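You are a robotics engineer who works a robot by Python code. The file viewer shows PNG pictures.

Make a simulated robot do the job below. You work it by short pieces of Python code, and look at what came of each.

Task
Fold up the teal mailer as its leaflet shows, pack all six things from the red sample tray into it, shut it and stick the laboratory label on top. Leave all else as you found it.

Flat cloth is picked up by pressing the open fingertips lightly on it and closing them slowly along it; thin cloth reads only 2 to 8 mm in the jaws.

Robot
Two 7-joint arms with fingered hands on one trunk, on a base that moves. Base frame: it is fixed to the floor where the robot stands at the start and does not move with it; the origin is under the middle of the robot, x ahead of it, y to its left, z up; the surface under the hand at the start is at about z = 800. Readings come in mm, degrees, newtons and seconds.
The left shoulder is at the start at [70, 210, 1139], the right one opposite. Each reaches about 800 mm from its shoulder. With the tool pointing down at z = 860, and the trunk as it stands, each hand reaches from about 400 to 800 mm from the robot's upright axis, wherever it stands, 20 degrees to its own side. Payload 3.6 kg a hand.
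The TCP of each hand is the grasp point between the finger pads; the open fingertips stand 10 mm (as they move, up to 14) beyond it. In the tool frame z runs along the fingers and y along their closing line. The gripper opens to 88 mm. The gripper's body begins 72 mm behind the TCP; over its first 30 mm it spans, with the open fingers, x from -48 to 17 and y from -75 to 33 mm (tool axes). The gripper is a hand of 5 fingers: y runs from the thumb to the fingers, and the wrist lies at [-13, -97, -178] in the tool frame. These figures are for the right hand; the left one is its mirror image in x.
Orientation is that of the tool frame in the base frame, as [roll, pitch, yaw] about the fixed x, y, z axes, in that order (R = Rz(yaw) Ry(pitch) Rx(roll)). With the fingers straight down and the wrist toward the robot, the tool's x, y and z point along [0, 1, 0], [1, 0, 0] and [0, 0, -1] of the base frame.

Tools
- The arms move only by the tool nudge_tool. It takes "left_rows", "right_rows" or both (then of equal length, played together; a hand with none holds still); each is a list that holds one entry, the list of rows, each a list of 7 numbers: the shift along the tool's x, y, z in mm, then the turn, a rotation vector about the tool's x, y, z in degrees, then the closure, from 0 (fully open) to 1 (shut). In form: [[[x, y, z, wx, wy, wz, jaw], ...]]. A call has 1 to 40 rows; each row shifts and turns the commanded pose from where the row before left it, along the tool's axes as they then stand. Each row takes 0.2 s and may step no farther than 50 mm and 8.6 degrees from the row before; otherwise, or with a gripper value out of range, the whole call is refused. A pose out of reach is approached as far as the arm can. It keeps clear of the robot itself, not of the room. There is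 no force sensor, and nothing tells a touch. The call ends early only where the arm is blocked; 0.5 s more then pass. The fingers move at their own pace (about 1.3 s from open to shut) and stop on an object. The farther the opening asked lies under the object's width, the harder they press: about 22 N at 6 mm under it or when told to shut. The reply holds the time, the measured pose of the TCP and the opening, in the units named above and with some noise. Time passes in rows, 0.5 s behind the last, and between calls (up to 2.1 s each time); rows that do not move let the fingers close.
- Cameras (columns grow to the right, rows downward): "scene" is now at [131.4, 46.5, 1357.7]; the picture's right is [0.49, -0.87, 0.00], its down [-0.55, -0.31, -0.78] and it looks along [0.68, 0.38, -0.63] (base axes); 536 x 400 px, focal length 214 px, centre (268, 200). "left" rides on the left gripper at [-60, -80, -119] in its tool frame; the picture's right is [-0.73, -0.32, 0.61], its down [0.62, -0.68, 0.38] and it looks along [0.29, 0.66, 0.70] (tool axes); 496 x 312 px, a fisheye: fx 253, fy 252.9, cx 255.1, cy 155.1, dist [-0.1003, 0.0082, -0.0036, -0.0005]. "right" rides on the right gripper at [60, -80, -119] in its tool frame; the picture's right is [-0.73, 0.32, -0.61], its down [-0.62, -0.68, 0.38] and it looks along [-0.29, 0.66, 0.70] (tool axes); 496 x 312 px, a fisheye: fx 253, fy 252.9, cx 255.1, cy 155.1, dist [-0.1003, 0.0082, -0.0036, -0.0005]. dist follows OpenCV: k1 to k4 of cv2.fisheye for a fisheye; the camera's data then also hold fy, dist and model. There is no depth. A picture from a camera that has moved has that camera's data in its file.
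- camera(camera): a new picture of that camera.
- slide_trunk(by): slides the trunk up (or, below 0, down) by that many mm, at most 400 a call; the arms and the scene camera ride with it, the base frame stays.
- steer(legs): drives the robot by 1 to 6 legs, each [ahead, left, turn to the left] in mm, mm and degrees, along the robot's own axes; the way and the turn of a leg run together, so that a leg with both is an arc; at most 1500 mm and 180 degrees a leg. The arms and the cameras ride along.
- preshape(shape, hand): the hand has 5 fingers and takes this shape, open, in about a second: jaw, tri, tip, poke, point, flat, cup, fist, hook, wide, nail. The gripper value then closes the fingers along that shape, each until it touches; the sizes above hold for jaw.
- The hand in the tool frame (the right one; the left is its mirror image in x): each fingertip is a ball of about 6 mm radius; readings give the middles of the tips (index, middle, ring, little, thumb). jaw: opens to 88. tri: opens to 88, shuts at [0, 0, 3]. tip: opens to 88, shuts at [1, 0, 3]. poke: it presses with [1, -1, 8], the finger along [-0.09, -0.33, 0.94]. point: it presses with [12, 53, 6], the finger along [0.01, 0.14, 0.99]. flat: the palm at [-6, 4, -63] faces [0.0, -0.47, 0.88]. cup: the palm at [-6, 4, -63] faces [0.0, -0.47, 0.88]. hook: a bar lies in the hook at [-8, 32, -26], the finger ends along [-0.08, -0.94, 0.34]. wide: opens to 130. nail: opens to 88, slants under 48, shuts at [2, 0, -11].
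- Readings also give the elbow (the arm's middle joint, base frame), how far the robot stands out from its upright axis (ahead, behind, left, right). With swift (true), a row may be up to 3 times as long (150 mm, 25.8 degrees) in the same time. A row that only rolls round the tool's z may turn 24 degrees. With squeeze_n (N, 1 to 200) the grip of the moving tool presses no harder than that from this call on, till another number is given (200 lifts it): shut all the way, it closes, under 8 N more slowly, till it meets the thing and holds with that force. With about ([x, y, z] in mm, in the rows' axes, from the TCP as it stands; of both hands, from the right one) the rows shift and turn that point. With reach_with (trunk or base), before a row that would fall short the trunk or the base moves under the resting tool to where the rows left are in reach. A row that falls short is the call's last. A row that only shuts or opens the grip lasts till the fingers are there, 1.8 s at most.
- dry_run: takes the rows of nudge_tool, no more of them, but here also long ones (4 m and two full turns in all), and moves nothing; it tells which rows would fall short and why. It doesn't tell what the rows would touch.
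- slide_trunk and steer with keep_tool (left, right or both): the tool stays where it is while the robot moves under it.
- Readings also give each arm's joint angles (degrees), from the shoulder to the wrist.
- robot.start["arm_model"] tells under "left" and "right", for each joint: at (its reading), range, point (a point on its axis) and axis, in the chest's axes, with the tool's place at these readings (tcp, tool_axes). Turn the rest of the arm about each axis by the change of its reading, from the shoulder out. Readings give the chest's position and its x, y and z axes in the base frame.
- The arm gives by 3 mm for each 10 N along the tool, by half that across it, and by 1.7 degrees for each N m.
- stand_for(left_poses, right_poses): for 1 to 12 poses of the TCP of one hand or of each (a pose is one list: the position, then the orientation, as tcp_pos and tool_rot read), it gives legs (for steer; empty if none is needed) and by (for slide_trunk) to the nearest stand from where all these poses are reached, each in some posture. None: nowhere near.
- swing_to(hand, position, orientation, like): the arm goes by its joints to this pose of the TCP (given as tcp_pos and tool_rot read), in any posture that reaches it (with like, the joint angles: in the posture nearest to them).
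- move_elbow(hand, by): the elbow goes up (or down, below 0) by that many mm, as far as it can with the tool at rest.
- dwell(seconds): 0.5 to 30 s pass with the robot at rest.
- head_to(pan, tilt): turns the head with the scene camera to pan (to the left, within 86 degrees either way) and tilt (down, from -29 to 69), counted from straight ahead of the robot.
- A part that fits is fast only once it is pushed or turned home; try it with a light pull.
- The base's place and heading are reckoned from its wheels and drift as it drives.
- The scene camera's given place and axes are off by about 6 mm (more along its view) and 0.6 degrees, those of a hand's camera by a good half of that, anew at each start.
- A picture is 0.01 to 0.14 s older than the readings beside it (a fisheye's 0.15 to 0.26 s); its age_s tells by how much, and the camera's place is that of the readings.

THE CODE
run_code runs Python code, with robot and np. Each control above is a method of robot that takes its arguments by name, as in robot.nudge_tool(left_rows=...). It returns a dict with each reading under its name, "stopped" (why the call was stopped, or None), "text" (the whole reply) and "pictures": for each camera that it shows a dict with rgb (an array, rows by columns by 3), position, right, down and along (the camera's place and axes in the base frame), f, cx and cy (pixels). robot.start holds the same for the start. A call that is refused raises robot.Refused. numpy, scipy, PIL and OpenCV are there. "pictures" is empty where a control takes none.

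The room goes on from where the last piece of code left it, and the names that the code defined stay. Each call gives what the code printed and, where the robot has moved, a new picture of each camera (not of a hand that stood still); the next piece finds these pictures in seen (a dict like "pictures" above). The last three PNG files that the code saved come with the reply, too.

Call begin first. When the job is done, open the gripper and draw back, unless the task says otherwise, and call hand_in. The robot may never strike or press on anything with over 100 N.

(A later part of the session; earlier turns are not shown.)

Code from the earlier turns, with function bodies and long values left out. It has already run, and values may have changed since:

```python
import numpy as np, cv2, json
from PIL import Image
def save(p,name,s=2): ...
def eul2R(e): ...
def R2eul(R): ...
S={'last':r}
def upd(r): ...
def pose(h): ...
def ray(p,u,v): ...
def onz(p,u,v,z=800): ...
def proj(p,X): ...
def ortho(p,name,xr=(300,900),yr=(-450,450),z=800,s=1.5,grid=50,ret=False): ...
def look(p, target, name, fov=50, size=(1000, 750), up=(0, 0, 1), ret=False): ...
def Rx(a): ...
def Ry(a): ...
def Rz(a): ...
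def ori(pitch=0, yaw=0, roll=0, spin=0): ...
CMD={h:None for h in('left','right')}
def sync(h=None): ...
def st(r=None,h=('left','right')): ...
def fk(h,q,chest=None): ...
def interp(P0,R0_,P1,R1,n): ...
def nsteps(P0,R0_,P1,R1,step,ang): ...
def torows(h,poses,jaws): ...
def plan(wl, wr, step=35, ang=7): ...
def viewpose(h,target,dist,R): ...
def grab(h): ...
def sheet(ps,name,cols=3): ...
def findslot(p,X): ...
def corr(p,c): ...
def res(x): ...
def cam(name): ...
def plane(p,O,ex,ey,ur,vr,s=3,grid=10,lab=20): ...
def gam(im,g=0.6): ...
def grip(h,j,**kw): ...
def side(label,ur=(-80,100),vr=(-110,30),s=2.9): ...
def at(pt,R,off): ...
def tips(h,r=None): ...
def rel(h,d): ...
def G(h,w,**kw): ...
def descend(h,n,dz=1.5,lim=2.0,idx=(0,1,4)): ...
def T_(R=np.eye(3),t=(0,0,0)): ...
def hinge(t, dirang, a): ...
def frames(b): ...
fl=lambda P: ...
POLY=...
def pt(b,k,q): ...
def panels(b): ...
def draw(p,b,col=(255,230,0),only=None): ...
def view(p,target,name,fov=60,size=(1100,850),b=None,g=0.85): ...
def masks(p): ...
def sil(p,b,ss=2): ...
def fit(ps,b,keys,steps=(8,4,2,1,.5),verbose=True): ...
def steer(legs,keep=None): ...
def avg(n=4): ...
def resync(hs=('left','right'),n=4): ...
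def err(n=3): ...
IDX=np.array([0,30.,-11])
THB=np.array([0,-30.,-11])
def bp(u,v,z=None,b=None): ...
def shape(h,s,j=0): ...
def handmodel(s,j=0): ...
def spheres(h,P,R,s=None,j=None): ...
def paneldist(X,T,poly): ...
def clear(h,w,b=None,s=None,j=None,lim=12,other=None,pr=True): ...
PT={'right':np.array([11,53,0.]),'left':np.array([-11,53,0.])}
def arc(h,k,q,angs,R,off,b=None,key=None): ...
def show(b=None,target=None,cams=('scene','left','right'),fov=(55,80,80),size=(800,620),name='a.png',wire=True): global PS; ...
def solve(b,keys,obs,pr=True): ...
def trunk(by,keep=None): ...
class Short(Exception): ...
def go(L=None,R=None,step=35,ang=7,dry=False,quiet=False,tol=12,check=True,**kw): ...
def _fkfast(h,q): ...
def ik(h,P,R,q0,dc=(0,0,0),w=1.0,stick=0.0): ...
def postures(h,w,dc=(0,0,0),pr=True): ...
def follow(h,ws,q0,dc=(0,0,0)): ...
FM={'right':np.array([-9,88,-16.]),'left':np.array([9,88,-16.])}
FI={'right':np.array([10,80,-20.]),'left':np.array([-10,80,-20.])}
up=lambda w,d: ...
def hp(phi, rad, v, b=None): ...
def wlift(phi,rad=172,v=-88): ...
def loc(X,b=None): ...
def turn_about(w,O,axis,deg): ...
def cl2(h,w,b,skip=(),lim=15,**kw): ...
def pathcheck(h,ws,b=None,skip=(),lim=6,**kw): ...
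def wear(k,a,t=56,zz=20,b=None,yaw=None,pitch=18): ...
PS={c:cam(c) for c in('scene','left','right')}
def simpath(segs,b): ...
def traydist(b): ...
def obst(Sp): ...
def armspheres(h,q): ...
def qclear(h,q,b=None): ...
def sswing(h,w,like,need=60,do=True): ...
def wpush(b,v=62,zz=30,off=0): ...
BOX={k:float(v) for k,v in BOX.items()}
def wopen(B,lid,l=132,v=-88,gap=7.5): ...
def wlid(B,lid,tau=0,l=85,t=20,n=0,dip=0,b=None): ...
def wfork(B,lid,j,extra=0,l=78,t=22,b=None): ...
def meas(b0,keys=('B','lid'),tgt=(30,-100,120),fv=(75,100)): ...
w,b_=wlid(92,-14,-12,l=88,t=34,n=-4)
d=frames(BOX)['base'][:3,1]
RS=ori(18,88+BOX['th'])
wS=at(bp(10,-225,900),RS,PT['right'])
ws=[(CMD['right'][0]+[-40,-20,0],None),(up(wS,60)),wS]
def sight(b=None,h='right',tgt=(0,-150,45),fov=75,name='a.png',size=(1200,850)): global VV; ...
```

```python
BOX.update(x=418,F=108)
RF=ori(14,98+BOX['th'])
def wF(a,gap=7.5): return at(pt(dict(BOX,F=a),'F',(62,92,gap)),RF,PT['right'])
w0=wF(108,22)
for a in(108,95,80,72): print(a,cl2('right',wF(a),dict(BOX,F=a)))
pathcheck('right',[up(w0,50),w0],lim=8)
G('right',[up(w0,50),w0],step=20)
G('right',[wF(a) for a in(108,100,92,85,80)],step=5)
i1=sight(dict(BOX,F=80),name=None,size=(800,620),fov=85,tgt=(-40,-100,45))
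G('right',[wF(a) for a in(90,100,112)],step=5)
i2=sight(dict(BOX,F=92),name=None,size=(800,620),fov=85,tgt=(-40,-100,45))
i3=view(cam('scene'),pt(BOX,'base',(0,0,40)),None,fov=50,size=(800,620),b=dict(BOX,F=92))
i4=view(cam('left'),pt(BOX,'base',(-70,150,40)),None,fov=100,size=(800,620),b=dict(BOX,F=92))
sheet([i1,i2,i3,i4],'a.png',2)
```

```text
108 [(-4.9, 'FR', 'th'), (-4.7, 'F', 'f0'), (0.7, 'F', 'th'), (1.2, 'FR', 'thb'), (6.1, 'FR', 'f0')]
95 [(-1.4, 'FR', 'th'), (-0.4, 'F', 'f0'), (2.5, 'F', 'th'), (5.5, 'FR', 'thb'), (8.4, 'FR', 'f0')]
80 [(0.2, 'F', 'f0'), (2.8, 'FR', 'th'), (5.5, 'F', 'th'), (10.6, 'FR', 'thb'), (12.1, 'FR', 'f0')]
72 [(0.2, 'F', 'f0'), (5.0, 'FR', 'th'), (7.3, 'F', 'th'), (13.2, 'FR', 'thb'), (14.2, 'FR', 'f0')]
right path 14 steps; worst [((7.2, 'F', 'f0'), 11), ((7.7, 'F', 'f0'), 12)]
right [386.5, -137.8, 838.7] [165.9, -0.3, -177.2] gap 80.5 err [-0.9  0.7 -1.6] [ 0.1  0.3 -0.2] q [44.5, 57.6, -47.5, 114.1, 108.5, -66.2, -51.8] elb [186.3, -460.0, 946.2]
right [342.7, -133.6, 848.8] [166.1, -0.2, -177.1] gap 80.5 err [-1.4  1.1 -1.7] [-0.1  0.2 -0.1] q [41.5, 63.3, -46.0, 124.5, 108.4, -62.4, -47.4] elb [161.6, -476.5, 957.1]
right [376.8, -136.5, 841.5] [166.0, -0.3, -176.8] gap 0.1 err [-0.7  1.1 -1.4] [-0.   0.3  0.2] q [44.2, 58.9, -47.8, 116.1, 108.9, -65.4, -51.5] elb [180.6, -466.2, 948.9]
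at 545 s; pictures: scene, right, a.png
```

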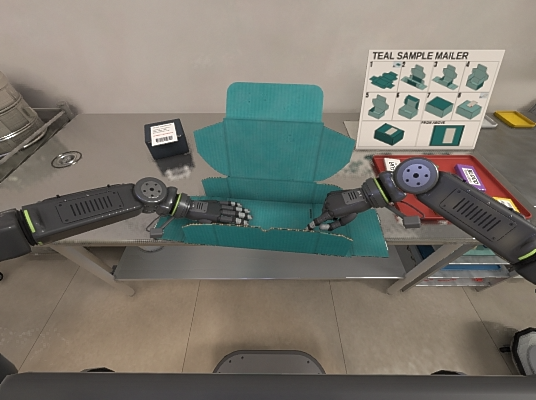

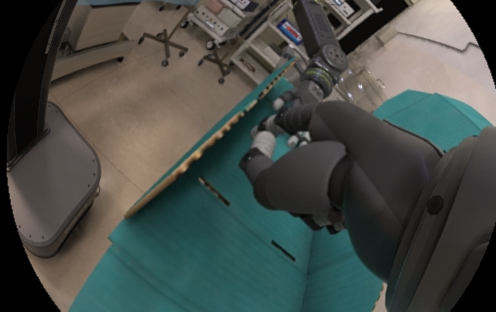

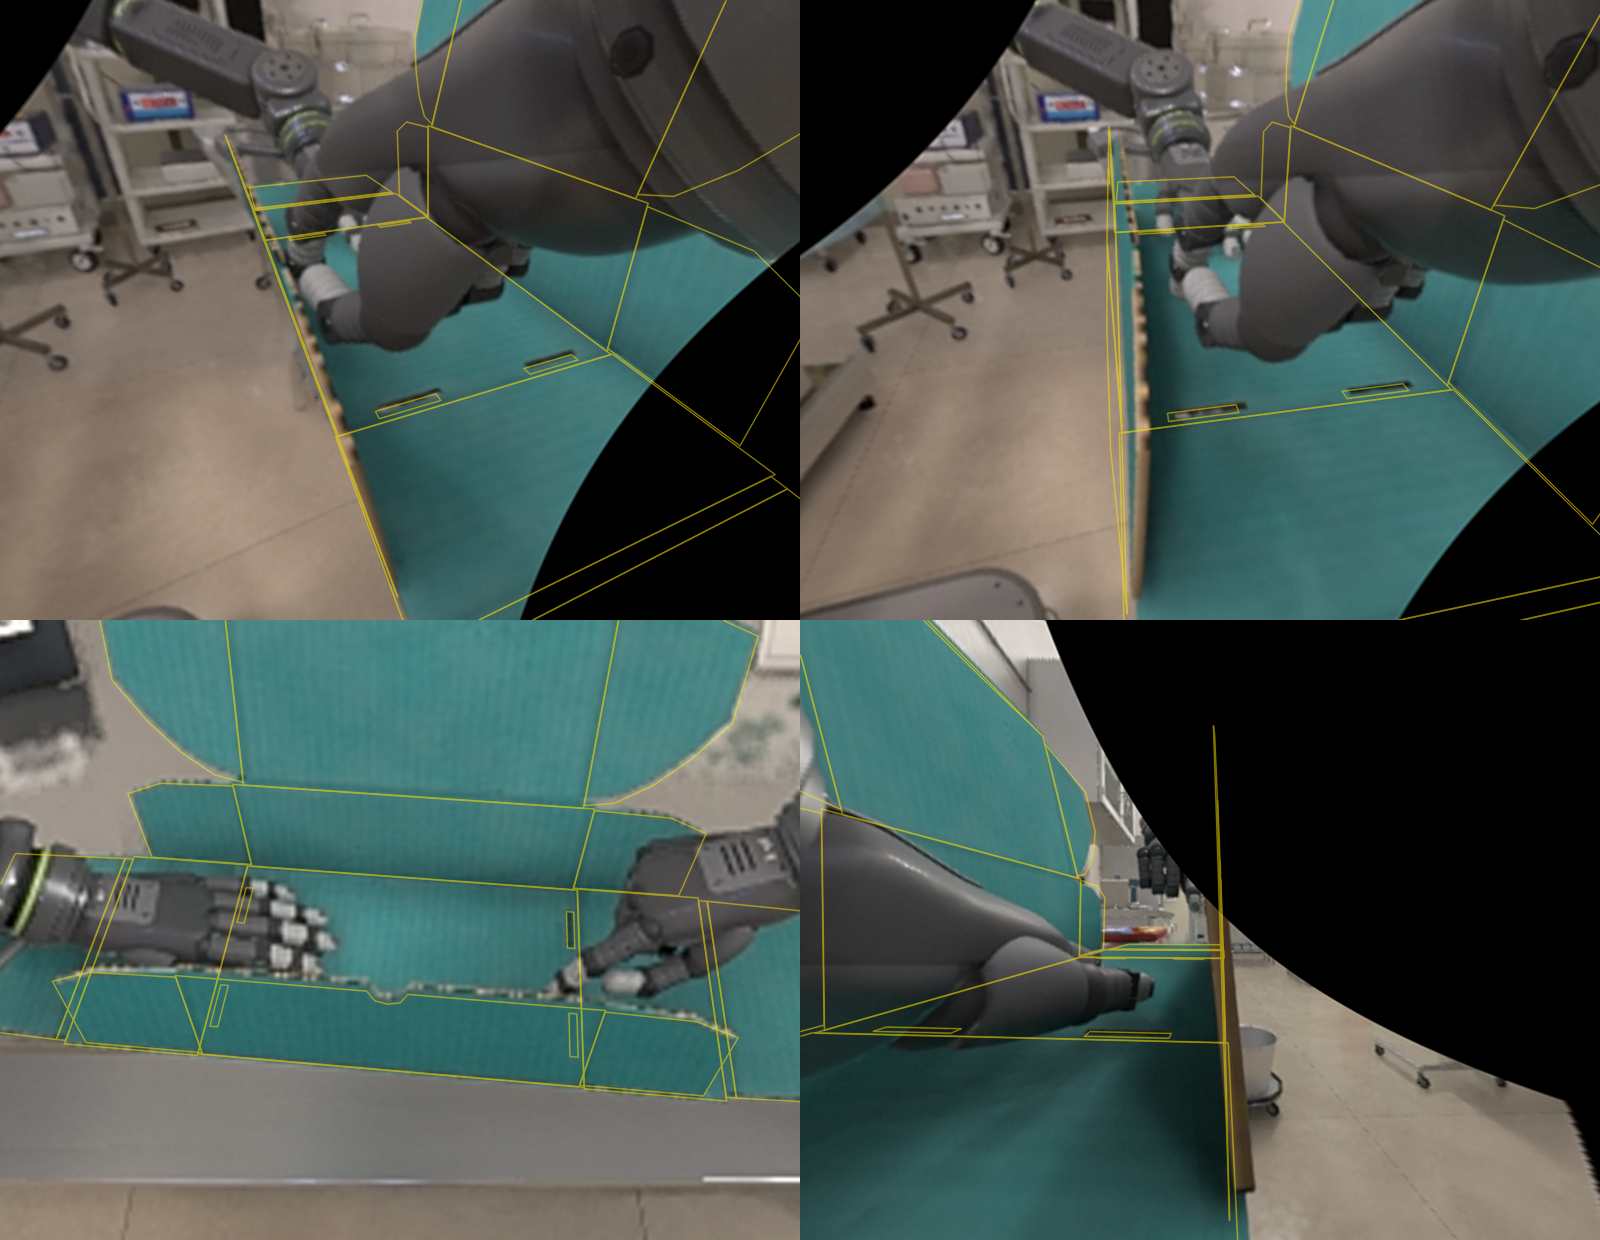

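```python
BOX.update(x=419)
G('right',[wF(a) for a in(100,90,80,70.5)],step=5); upd(robot.dwell(seconds=0.5))
G('right',[wF(a) for a in(80,90,105)],step=5)
BOX['F']=89
i2=sight(name=None,size=(800,620),fov=85,tgt=(-40,-100,45))
i4=view(cam('left'),pt(BOX,'base',(-70,150,40)),None,fov=100,size=(800,620),b=BOX)
sheet([i2,i4],'a.png',2)
```

```text
right [336.0, -134.2, 847.0] [166.0, -0.2, -177.0] gap 80.7 err [ 1.1 -0.4 -2.1] [-0.   0.2  0. ] q [40.6, 64.7, -46.5, 126.1, 108.3, -60.9, -47.5] elb [153.5, -481.0, 961.9]
right [372.3, -138.3, 845.2] [166.0, -0.2, -176.9] gap 0.0 err [ 0.6 -1.3 -0.9] [-0.   0.2  0.1] q [43.5, 59.5, -46.8, 117.6, 108.8, -65.4, -50.6] elb [175.8, -465.4, 950.6]
at 551 s; pictures: scene, right, left, a.png
```

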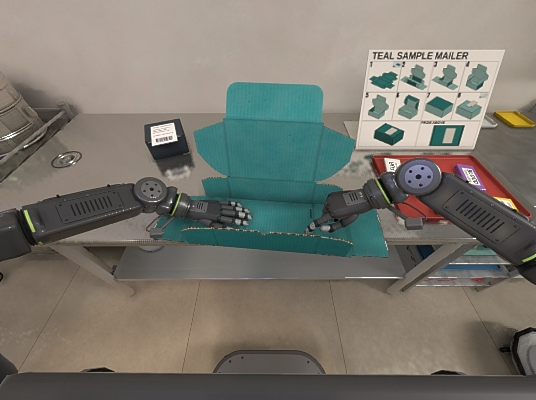

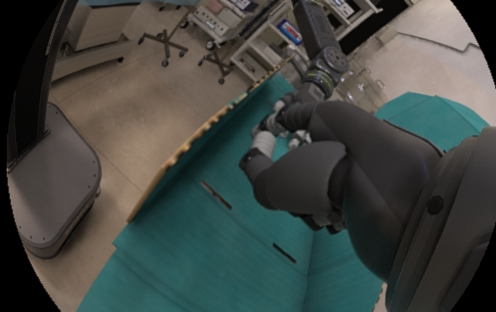

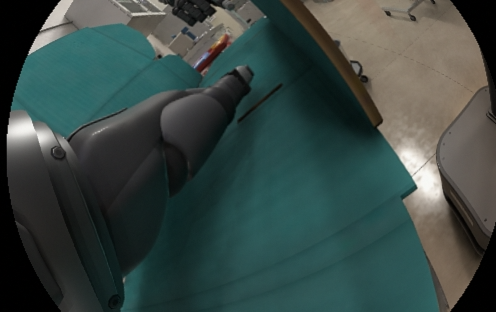

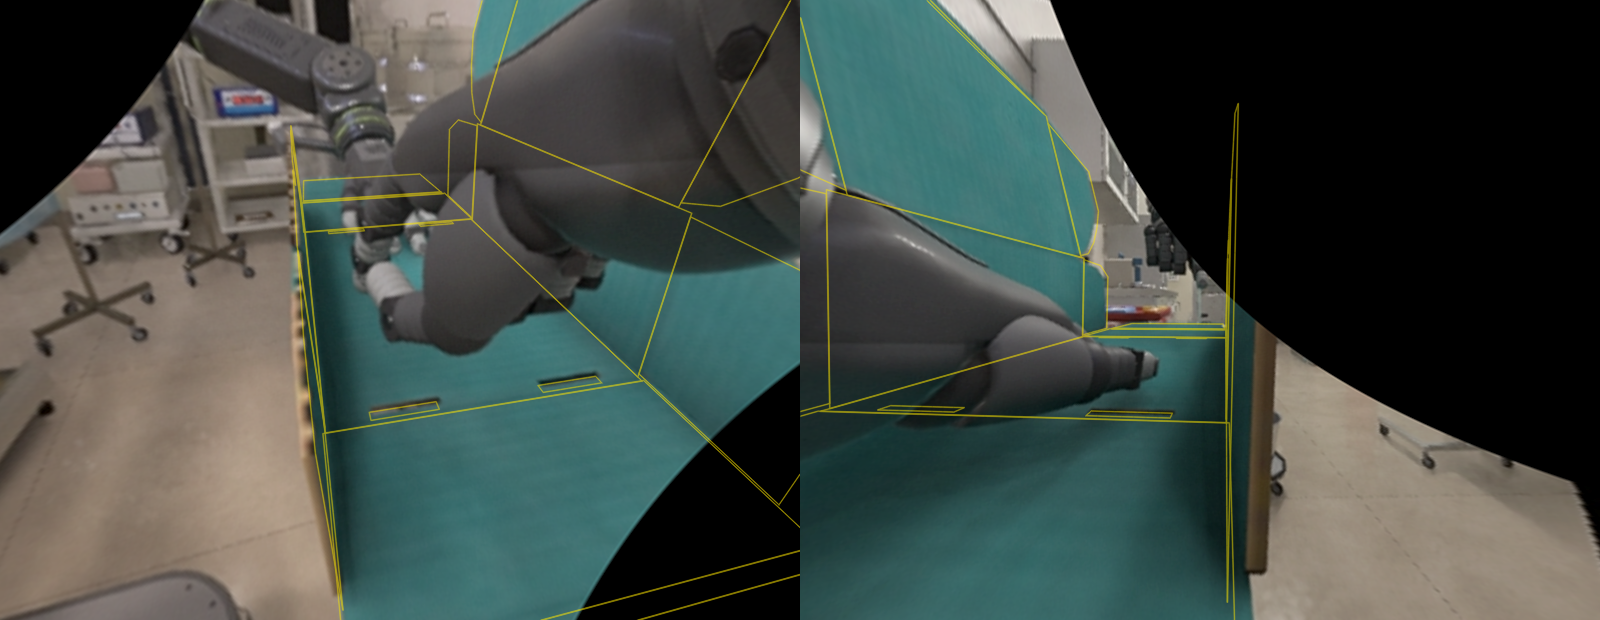

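```python
BOX.update(F=88,B=92.5)
RB=ori(14,40+BOX['th'])
def wB_(a,gap=7.5): return at(pt(dict(BOX,B=a),'B',(64,-85,gap)),RB,PT['right'])
for a in(92,75): print(a,cl2('right',wB_(a),dict(BOX,B=a)))
ws=[rel('right',[25,0,70]),up(wB_(92,30),60),wB_(92,20)]
pathcheck('right',ws,lim=10)
G('right',ws,step=20)
G('right',[wB_(a) for a in(92,84,76)],step=5); upd(robot.dwell(seconds=0.5))
ps=cam('scene'); b=fit([ps],dict(BOX,B=77),['B','lid','x','y','th'],steps=(2,1,.5))
G('right',[wB_(a) for a in(85,95,105)],step=5)
ps=cam('scene'); b=fit([ps],dict(BOX,B=89),['B','lid','x','y','th'],steps=(2,1,.5))
sheet([sight(b,name=None,size=(800,620),fov=85,tgt=(70,0,45)),view(ps,pt(BOX,'base',(30,0,70)),None,fov=55,size=(800,620),b=b),view(cam('left'),pt(BOX,'base',(70,-150,40)),None,fov=40,size=(800,620),b=b)],'a.png',2)
```

```text
92 [(0.2, 'B', 'f0'), (3.1, 'DR', 'curl3'), (4.1, 'lid', 'f0'), (7.0, 'BR', 'curl2'), (7.3, 'BR', 'curl3')]
75 [(0.2, 'B', 'f0'), (8.1, 'lid', 'f0'), (11.7, 'DR', 'curl3'), (12.1, 'BR', 'curl3'), (12.4, 'BR', 'curl2')]
right path 22 steps; worst []
right [428.0, -125.1, 849.6] [165.9, -0.1, 125.1] gap 0.0 err [-1.8  2.  -1.8] [ 0.1 -0.   0.1] q [46.8, 60.2, -55.7, 134.3, 43.8, -57.0, 37.1] elb [180.9, -468.3, 956.5]
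right [458.3, -129.7, 850.8] [165.8, -0.3, 125.2] gap 80.7 err [-1.9  0.1 -1.3] [0.4 0.  0.2] q [49.1, 57.7, -55.8, 127.5, 47.5, -55.4, 32.1] elb [191.8, -457.2, 952.7]
{'B': 77, 'lid': -15.5, 'x': 420, 'y': 0.8, 'th': -5.0} cost 3106
right [428.2, -127.0, 846.1] [166.0, 0.0, 125.0] gap 80.7 err [-0.1 -0.  -2. ] [ 0. -0.  0.] q [45.8, 60.2, -55.4, 134.1, 43.2, -56.6, 36.9] elb [176.6, -467.5, 953.7]
{'B': 77.5, 'lid': -15.5, 'x': 420, 'y': 0.8, 'th': -5.0} cost 3049
at 560 s; pictures: scene, right, a.png
```

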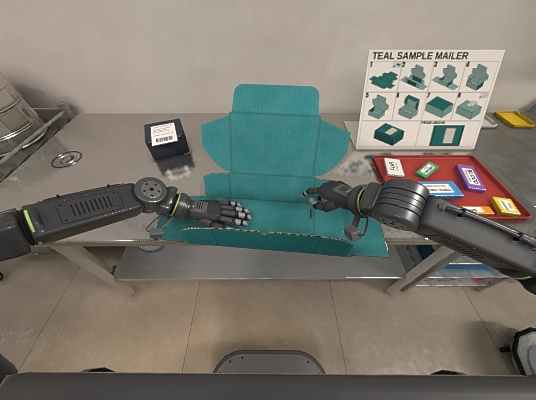

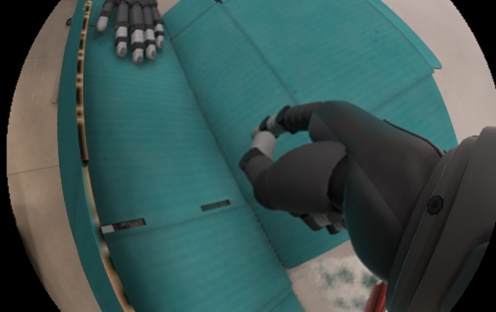

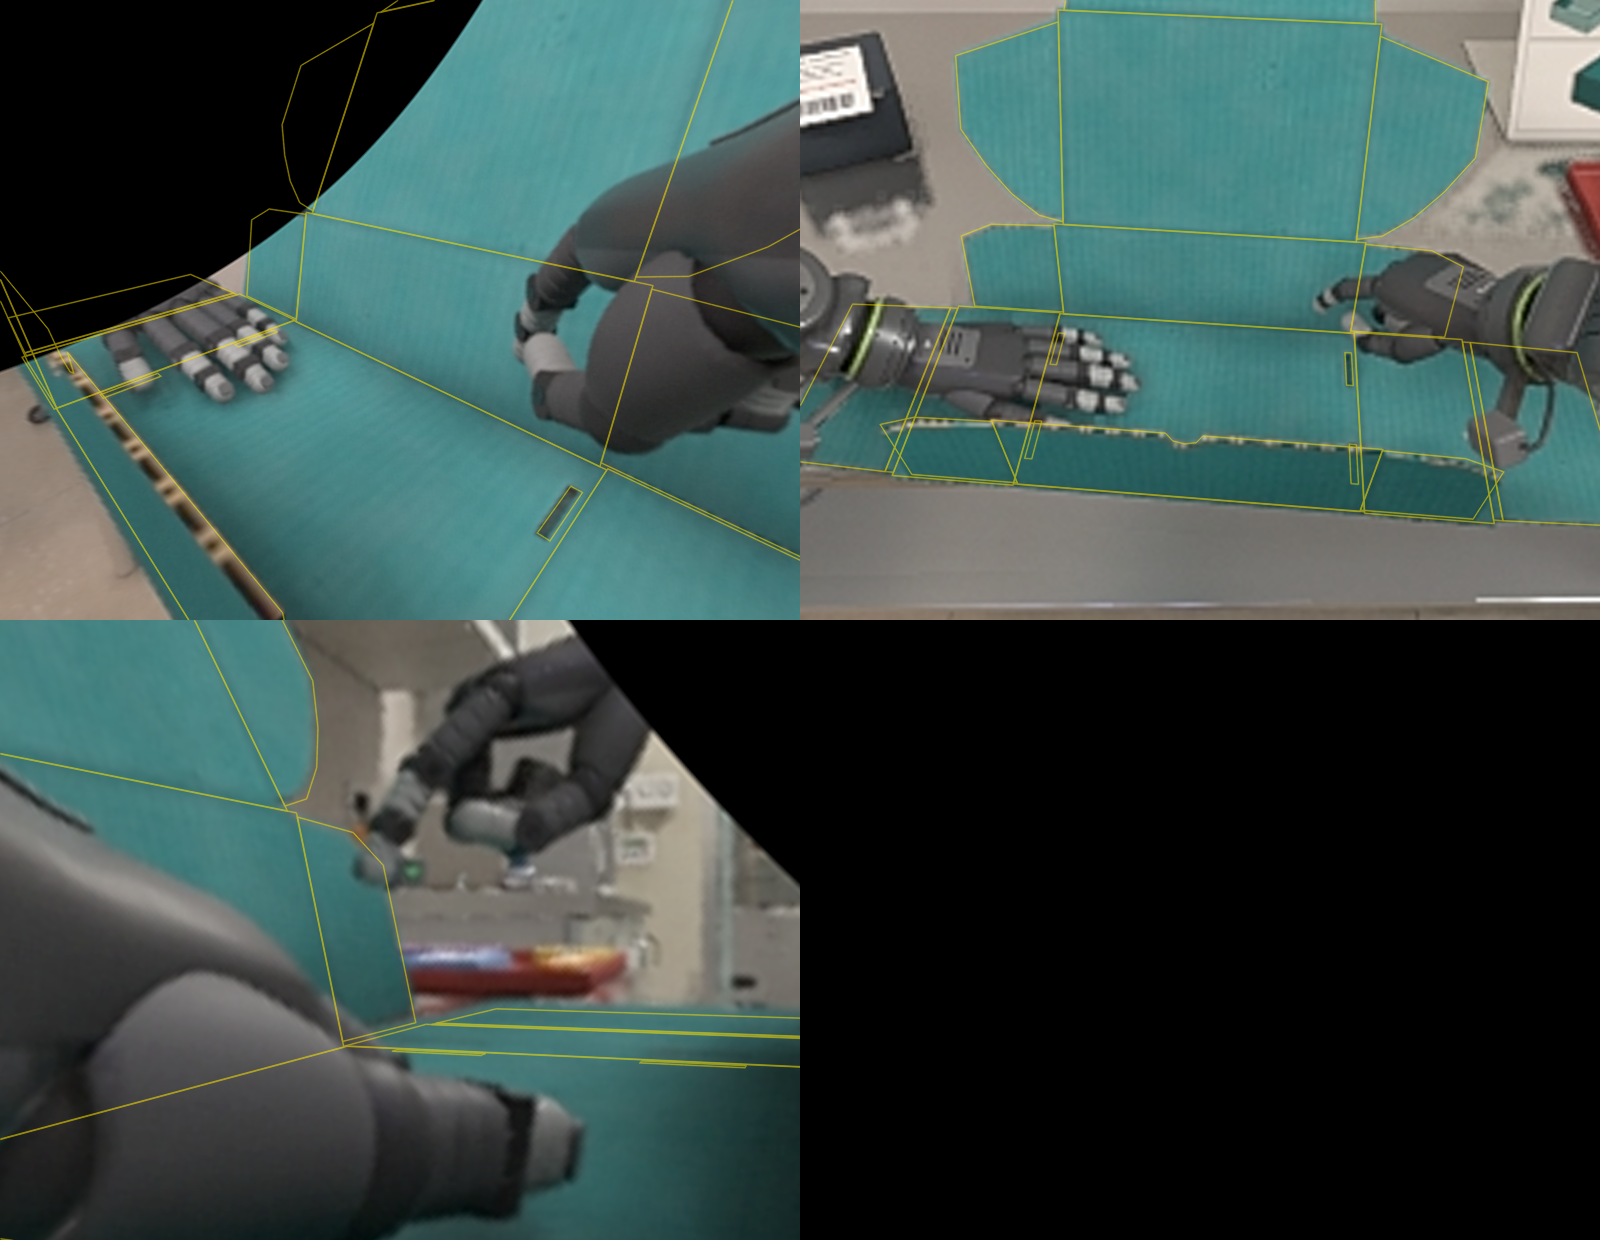

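```python
BOX=dict(b,B=77.5)
def wear(k,a,t=56,zz=22,b=None,yaw=None,pitch=18,gap=7.5):
    b=dict(b or BOX); b[k]=a; h='right' if k[1]=='R' else 'left'; sg=1 if h=='right' else -1
    ys=1 if k in('FL','BR') else -1
    q=pt(b,k,(t,ys*zz,-gap))
    if yaw is None: yaw=np.interp(a,[0,60,120],[80,82,92]) if k[0]=='F' else np.interp(a,[0,60,120],[92,86,80])
    return at(q,ori(pitch,sg*yaw+b['th']),PT[h])
for a in(-12,0,30,60,90,120): print(a,cl2('right',wear('FR',a,t=58),dict(BOX,FR=max(a,0))))
follow('right',[wear('FR',a,t=58) for a in(-12,0,60,120)],S['last']['right_joint angles'])
wa=wear('FR',-14,t=58)
ws=[rel('right',[-10,-30,90]),up(wa,[0,-30,120]),up(wa,[0,-30,0]),wa]
pathcheck('right',ws,lim=10); go(R=ws,dry=True)
```

```text
-12 [(12.1, 'FR', 'f0')]
0 [(0.2, 'FR', 'f0'), (14.9, 'FR', 'th')]
30 [(0.2, 'FR', 'f0')]
60 [(0.2, 'FR', 'f0')]
90 [(0.2, 'FR', 'f0')]
120 [(0.2, 'FR', 'f0')]
  e 0.0 m 13 [ 32.  91. -58. 131. 128. -32. -70.] elb [  64. -522. 1052.] wr [ 281. -357.  945.]
  e 0.0 m 16 [  5.  89. -29. 128. 127. -35. -69.] elb [  67. -521. 1043.] wr [ 292. -361.  946.]
  e 0.0 m 26 [ 25.  72. -38. 118. 114. -49. -57.] elb [ 109. -501.  969.] wr [ 355. -344.  947.]
  e 0.0 m 29 [ 50.  62. -62. 111. 115. -52. -59.] elb [ 176. -474.  963.] wr [ 402. -288.  948.]
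right path 27 steps; worst []
14 rows: ['every row is in reach']
at 560 s; pictures: scene
```

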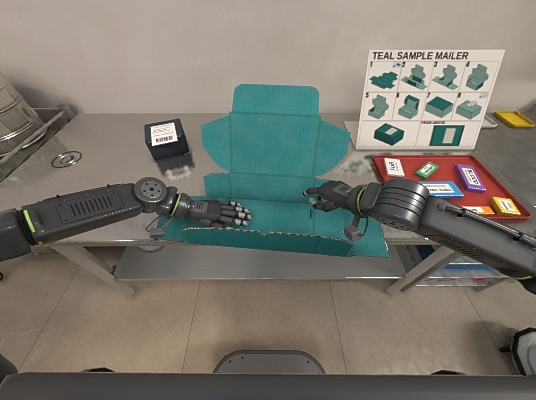

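```python
G('right',ws,step=25,ang=6)
G('right',[wear('FR',a,t=56) for a in(0,15,30,45,60,75)],step=6,ang=3)
ps=cam('scene'); b=fit([ps],dict(BOX,FR=75),['x','y','th'],steps=(2,1,.5))
def tri(b,tgt=(0,-120,40),name='a.png',fs=50,fl_=50,fr=85):
    T=pt(b,'base',tgt); global PS; PS={c:cam(c) for c in('scene','left','right')}
    sheet([view(PS['scene'],T,None,fov=fs,size=(800,620),b=b),view(PS['left'],T,None,fov=fl_,size=(800,620),b=b),view(PS['right'],T,None,fov=fr,size=(800,620),b=b)],name,2)
tri(b)
```

```text
right [305.0, -211.1, 804.4] [162.0, -0.1, 164.8] gap 80.7 err [ 0.4 -0.1 -1.5] [ 0.   0.1 -0.2] q [40.0, 91.5, -66.9, 131.4, 128.4, -31.3, -71.2] elb [63.1, -519.3, 1058.3]
right [383.5, -183.9, 808.3] [161.8, -0.2, 169.5] gap 80.7 err [-1.2  0.9 -0.1] [ 0.2  0.2 -0. ] q [50.8, 73.9, -67.1, 116.4, 121.6, -43.6, -62.4] elb [137.1, -500.6, 998.8]
{'x': 421, 'y': 1.3, 'th': -4.7} cost 3104
at 568 s; pictures: scene, right, a.png
```

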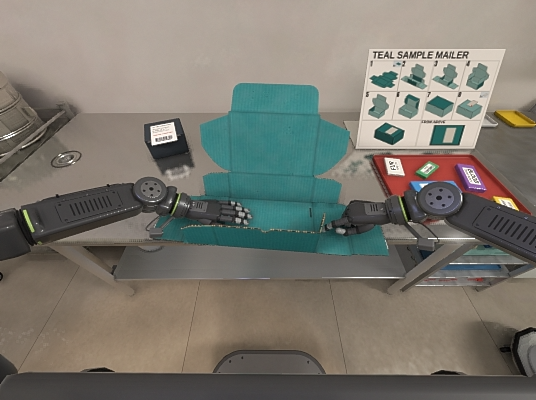

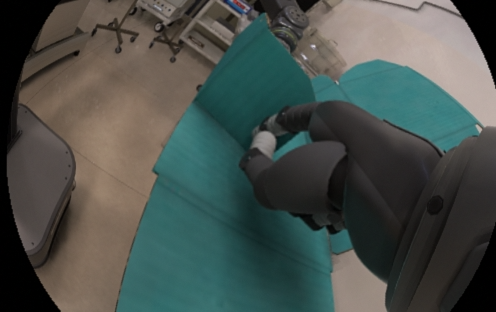

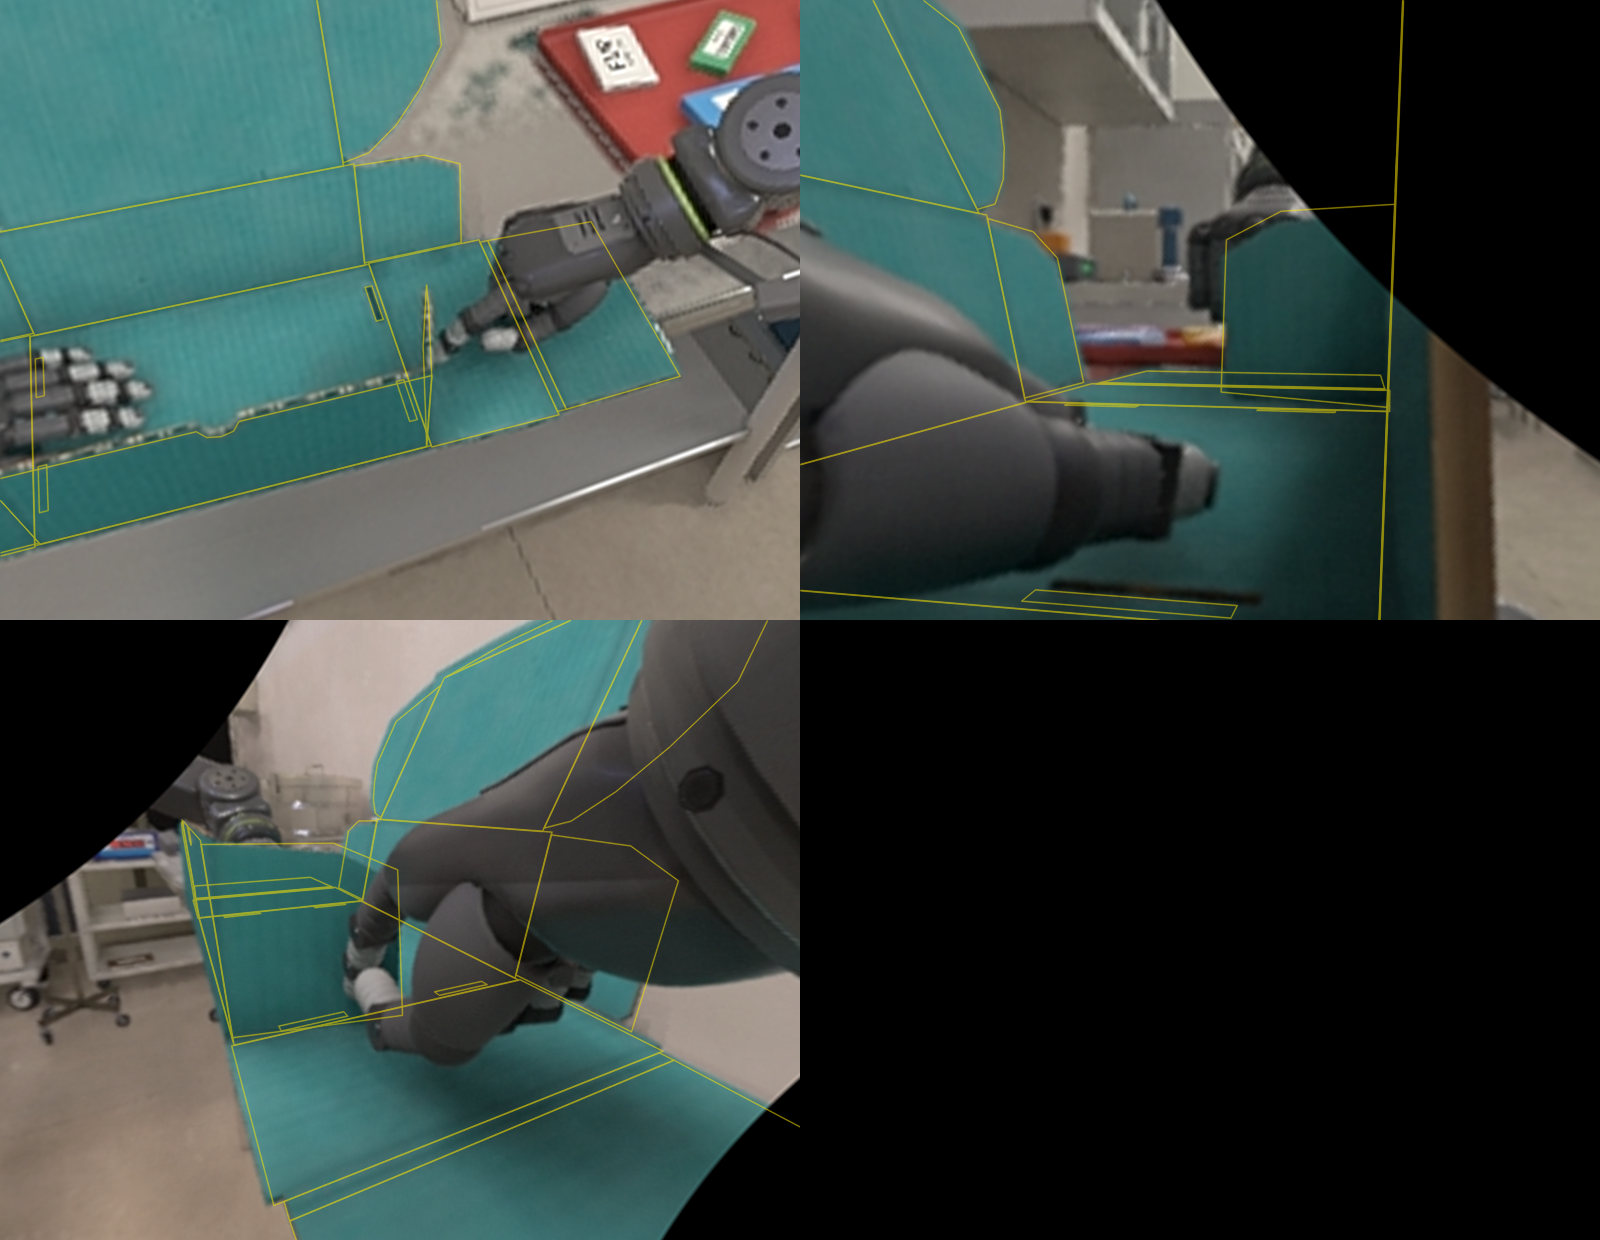

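```python
BOX=dict(b,F=90,FR=0)
G('right',[wear('FR',a,t=56) for a in(85,95,105,117)],step=6,ang=3); upd(robot.dwell(seconds=0.5))
i1=view(cam('scene'),pt(BOX,'base',(0,-120,40)),None,fov=40,size=(800,620),b=dict(BOX,FR=117))
G('right',[wear('FR',a,t=56) for a in(105,90,75,65)],step=6,ang=3)
G('right',[rel('right',[5,-30,25])],step=15)
BOX['FR']=85
i2=view(cam('scene'),pt(BOX,'base',(0,-120,40)),None,fov=40,size=(800,620),b=BOX)
i3=sight(name=None,size=(800,620),fov=60,tgt=(-40,-120,40))
sheet([i1,i2,i3],'a.png',2)
```

```text
right [396.8, -144.2, 806.7] [161.7, -0.3, 176.9] gap 0.1 err [-1.4 -0.5  0.1] [0.3 0.3 0.1] q [53.6, 64.0, -67.5, 111.7, 118.4, -49.3, -61.4] elb [177.7, -479.6, 976.7]
right [381.0, -193.0, 806.0] [161.9, 0.1, 168.1] gap 80.8 err [ 0.3 -0.1 -0.6] [ 0.1 -0.1 -0. ] q [48.2, 75.8, -65.3, 117.4, 121.6, -42.3, -62.7] elb [123.3, -501.2, 1004.3]
right [385.3, -221.7, 830.3] [161.9, 0.1, 168.1] gap 80.8 err [-0.4  1.2 -1.3] [ 0.1 -0.1 -0. ] q [49.1, 79.2, -62.1, 115.2, 127.5, -47.8, -66.3] elb [115.6, -507.3, 1016.9]
at 575 s; pictures: scene, right, a.png
```

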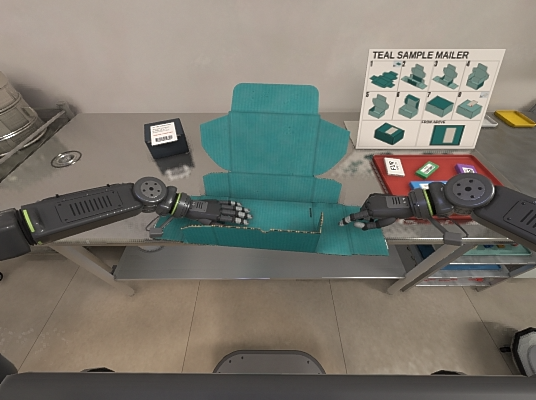

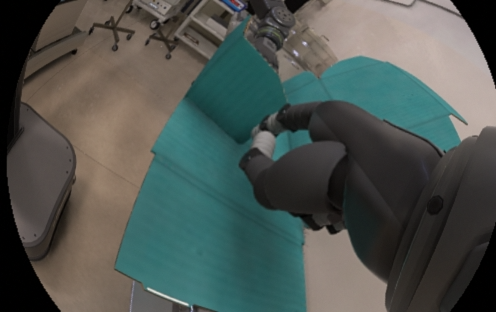

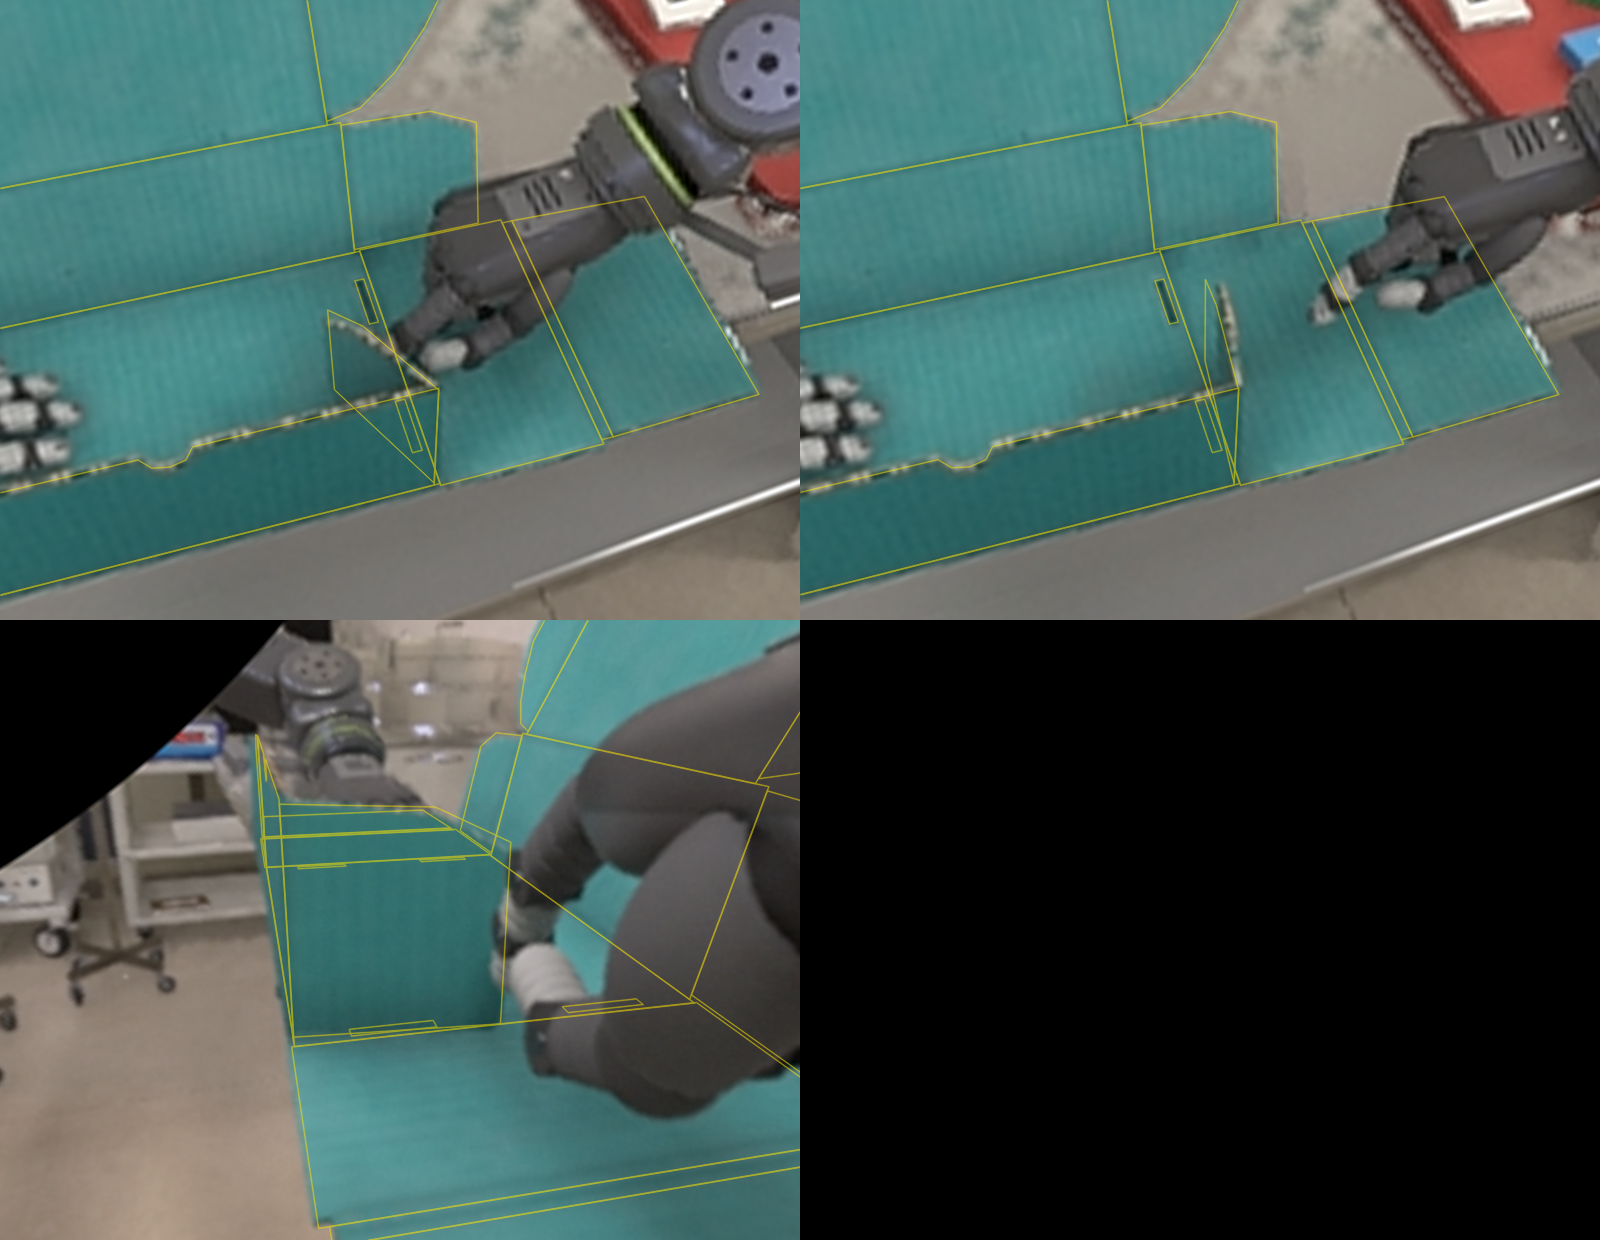

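```python
BOX.update(F=91)
G('right',[wear('FR',a,t=56) for a in(70,90,105,115,124)],step=7,ang=3); upd(robot.dwell(seconds=0.5))
G('right',[wear('FR',a,t=56) for a in(110,95,80,70)],step=7,ang=3)
BOX['FR']=85
i1=view(cam('scene'),pt(BOX,'base',(0,-120,40)),None,fov=40,size=(800,620),b=BOX)
def wBk(B,gap=7.5): return wear('BR',0,t=22,zz=58,b=dict(BOX,B=B),yaw=99,pitch=14,gap=gap)
for B_ in(77.5,88): print(cl2('right',wBk(B_),dict(BOX,B=B_)))
dv=frames(BOX)['base'][:3,1]
ws=[rel('right',-dv*60+[0,0,30]),up(wBk(77.5,22),-dv*75),wBk(77.5,22)]
pathcheck('right',ws,lim=10); follow('right',ws+[wear('BR',0,b=dict(BOX,B=88))],S['last']['right_joint angles'])
for w in ws: print({k:round(v) for k,v in obst(spheres('right',w[0],w[1] if w[1] is not None else CMD['right'][1])[0]).items()})
go(R=ws,dry=True); sheet([i1],'a.png',1)
```

```text
right [395.6, -136.7, 804.5] [161.9, -0.4, 177.1] gap 0.2 err [-1.2  0.4 -1.2] [ 0.1  0.4 -0.2] q [53.0, 63.0, -67.0, 111.9, 116.9, -49.1, -60.2] elb [176.8, -476.7, 968.1]
right [383.3, -187.8, 803.5] [161.7, -0.1, 169.0] gap 0.1 err [-1.3  1.1 -2.2] [0.3 0.  0. ] q [47.5, 74.1, -64.2, 116.1, 121.2, -43.5, -63.0] elb [130.5, -500.5, 997.3]
[(-2.9, 'BR', 'th'), (-2.8, 'BR', 'f0'), (4.2, 'DR', 'palm'), (7.3, 'DR', 'f0'), (9.8, 'DR', 'curl1')]
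[(0.0, 'BR', 'th'), (0.2, 'BR', 'f0'), (9.0, 'DR', 'palm'), (9.2, 'DR', 'f0')]
right path 21 steps; worst []
  e 0.0 m 25 [ 24.  78. -33. 113. 126. -56. -67.] elb [  96. -510.  997.] wr [ 364. -395.  975.]
  e 0.1 m 1 [ 83.  49. -92.  59. 141. -80. -93.] elb [ 263. -426. 1032.] wr [ 551. -405.  989.]
  e 0.1 m 8 [ 80.  44. -86.  66. 135. -73. -84.] elb [ 277. -408. 1021.] wr [ 558. -330.  989.]
  e 0.0 m 14 [ 65.  55. -73.  77. 132. -67. -82.] elb [ 225. -449.  985.] wr [ 506. -374.  946.]
{'leaflet': 298, 'tray': 77, 'dispenser': 550, 'wall': 561, 'table': 46}
{'leaflet': 110, 'tray': 59, 'dispenser': 515, 'wall': 373, 'table': 46}
{'leaflet': 104, 'tray': 95, 'dispenser': 442, 'wall': 367, 'table': 46}
10 rows: ['every row is in reach']
at 583 s; pictures: scene, right, a.png
```

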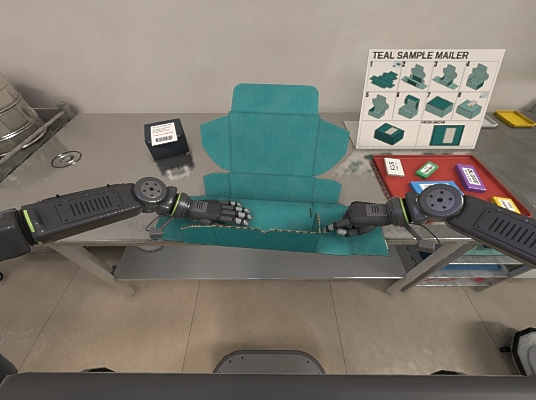

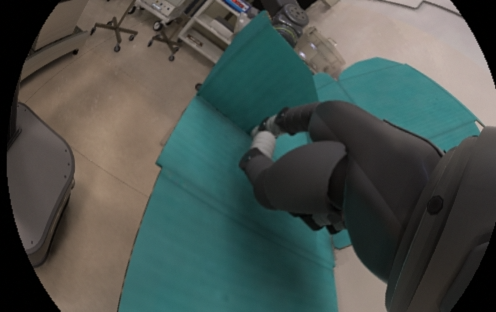

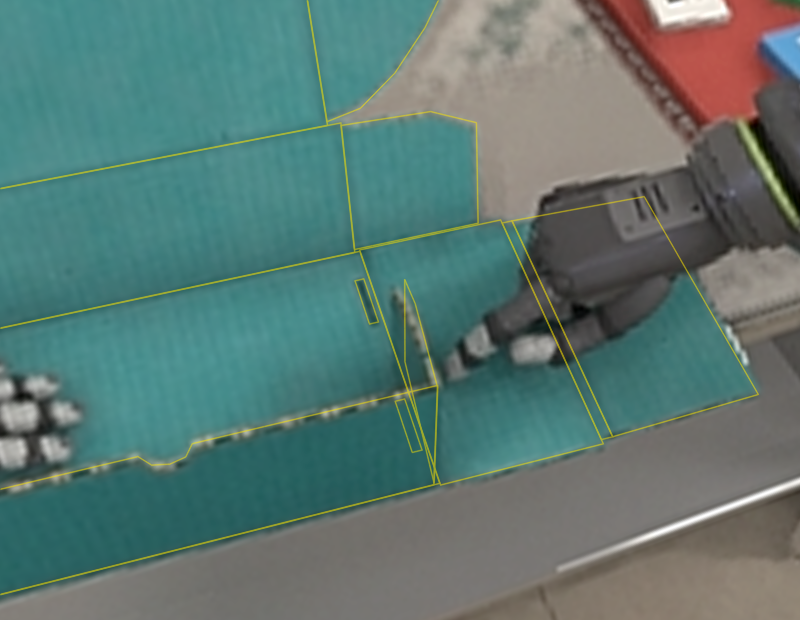

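```python
print(BOX)
st()
```

```text
{'x': 421, 'y': 1.2999999999999998, 'th': -4.7, 'z': 801.0, 'pitch': 0.0, 'F': 91, 'B': 77.5, 'FL': 0.0, 'FR': 85, 'BL': 0.0, 'BR': 0.0, 'SL': 0.0, 'SR': 0.0, 'IL': 0.0, 'IR': 0.0, 'lid': -15.5, 'DL': 0.0, 'DR': 5.174521644134222, 'T': -33}
left [420.4, 126.4, 760.8] [160.8, -0.1, 1.8] gap 0.0 err [-0.7 -1.   1.7] [-1.2 -0.1  0.2] q [70.6, 58.9, -94.8, 102.0, 134.4, -40.2, -78.8] elb [217.9, 453.5, 996.7]
right [383.3, -187.8, 803.5] [161.7, -0.1, 169.0] gap 0.1 err [-1.3  1.1 -2.2] [0.3 0.  0. ] q [47.5, 74.1, -64.2, 116.1, 121.2, -43.5, -63.0] elb [130.5, -500.5, 997.3]
at 583 s; pictures: none, as the robot has not moved
```

```python
print(PT,FM,FI,IDX,THB); print(POLY)
tri(BOX,tgt=(0,0,40),fs=75,fl_=100,fr=100)
```

```text
{'right': array([11., 53.,  0.]), 'left': array([-11.,  53.,   0.])} {'right': array([ -9.,  88., -16.]), 'left': array([  9.,  88., -16.])} {'right': array([ 10.,  80., -20.]), 'left': array([-10.,  80., -20.])} [  0.  30. -11.] [  0. -30. -11.]
{'base': [(-76.5, -118.0), (76.5, -118.0), (76.5, 118.0), (-76.5, 118.0)], 'F': [(0, -115), (83.5, -115), (83.5, -11), (75, -7), (72.5, 0), (75, 7), (83.5, 11), (83.5, 115), (0, 115)], 'B': [(0, -115), (83.5, -115), (83.5, 115), (0, 115)], 'FL': [(0, 2), (73, 2), (73, 68), (48, 80), (0, 82)], 'FR': [(0, -2), (73, -2), (73, -68), (48, -80), (0, -82)], 'BL': [(0, -2), (73, -2), (73, -68), (48, -80), (0, -82)], 'BR': [(0, 2), (73, 2), (73, 68), (48, 80), (0, 82)], 'lid': [(0, -108), (148.5, -108), (148.5, 108), (0, 108)], 'DL': [(0, -2), (18, -6), (38, -21), (56, -41), (73, -66), (73, -116), (0, -141)], 'DR': [(0, 2), (18, 6), (38, 21), (56, 41), (73, 66), (73, 116), (0, 141)], 'T': [(0, -104), (60, -102), (73, -96), (78, -84), (78, 84), (73, 96), (60, 102), (0, 104)],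 'SL': [(0, -77.5), (84, -77.5), (84, 77.5), (0, 77.5)], 'ML': [(0, -75), (6, -75), (6, 75), (0, 75)], 'IL': [(0, -75), (81, -72), (81, 72), (0, 75)], 'SR': [(0, -77.5), (84, -77.5), (84, 77.5), (0, 77.5)], 'MR': [(0, -75), (6, -75), (6, 75), (0, 75)], 'IR': [(0, -75), (81, -72), (81, 72), (0, 75)]}
at 583 s; pictures: a.png
```

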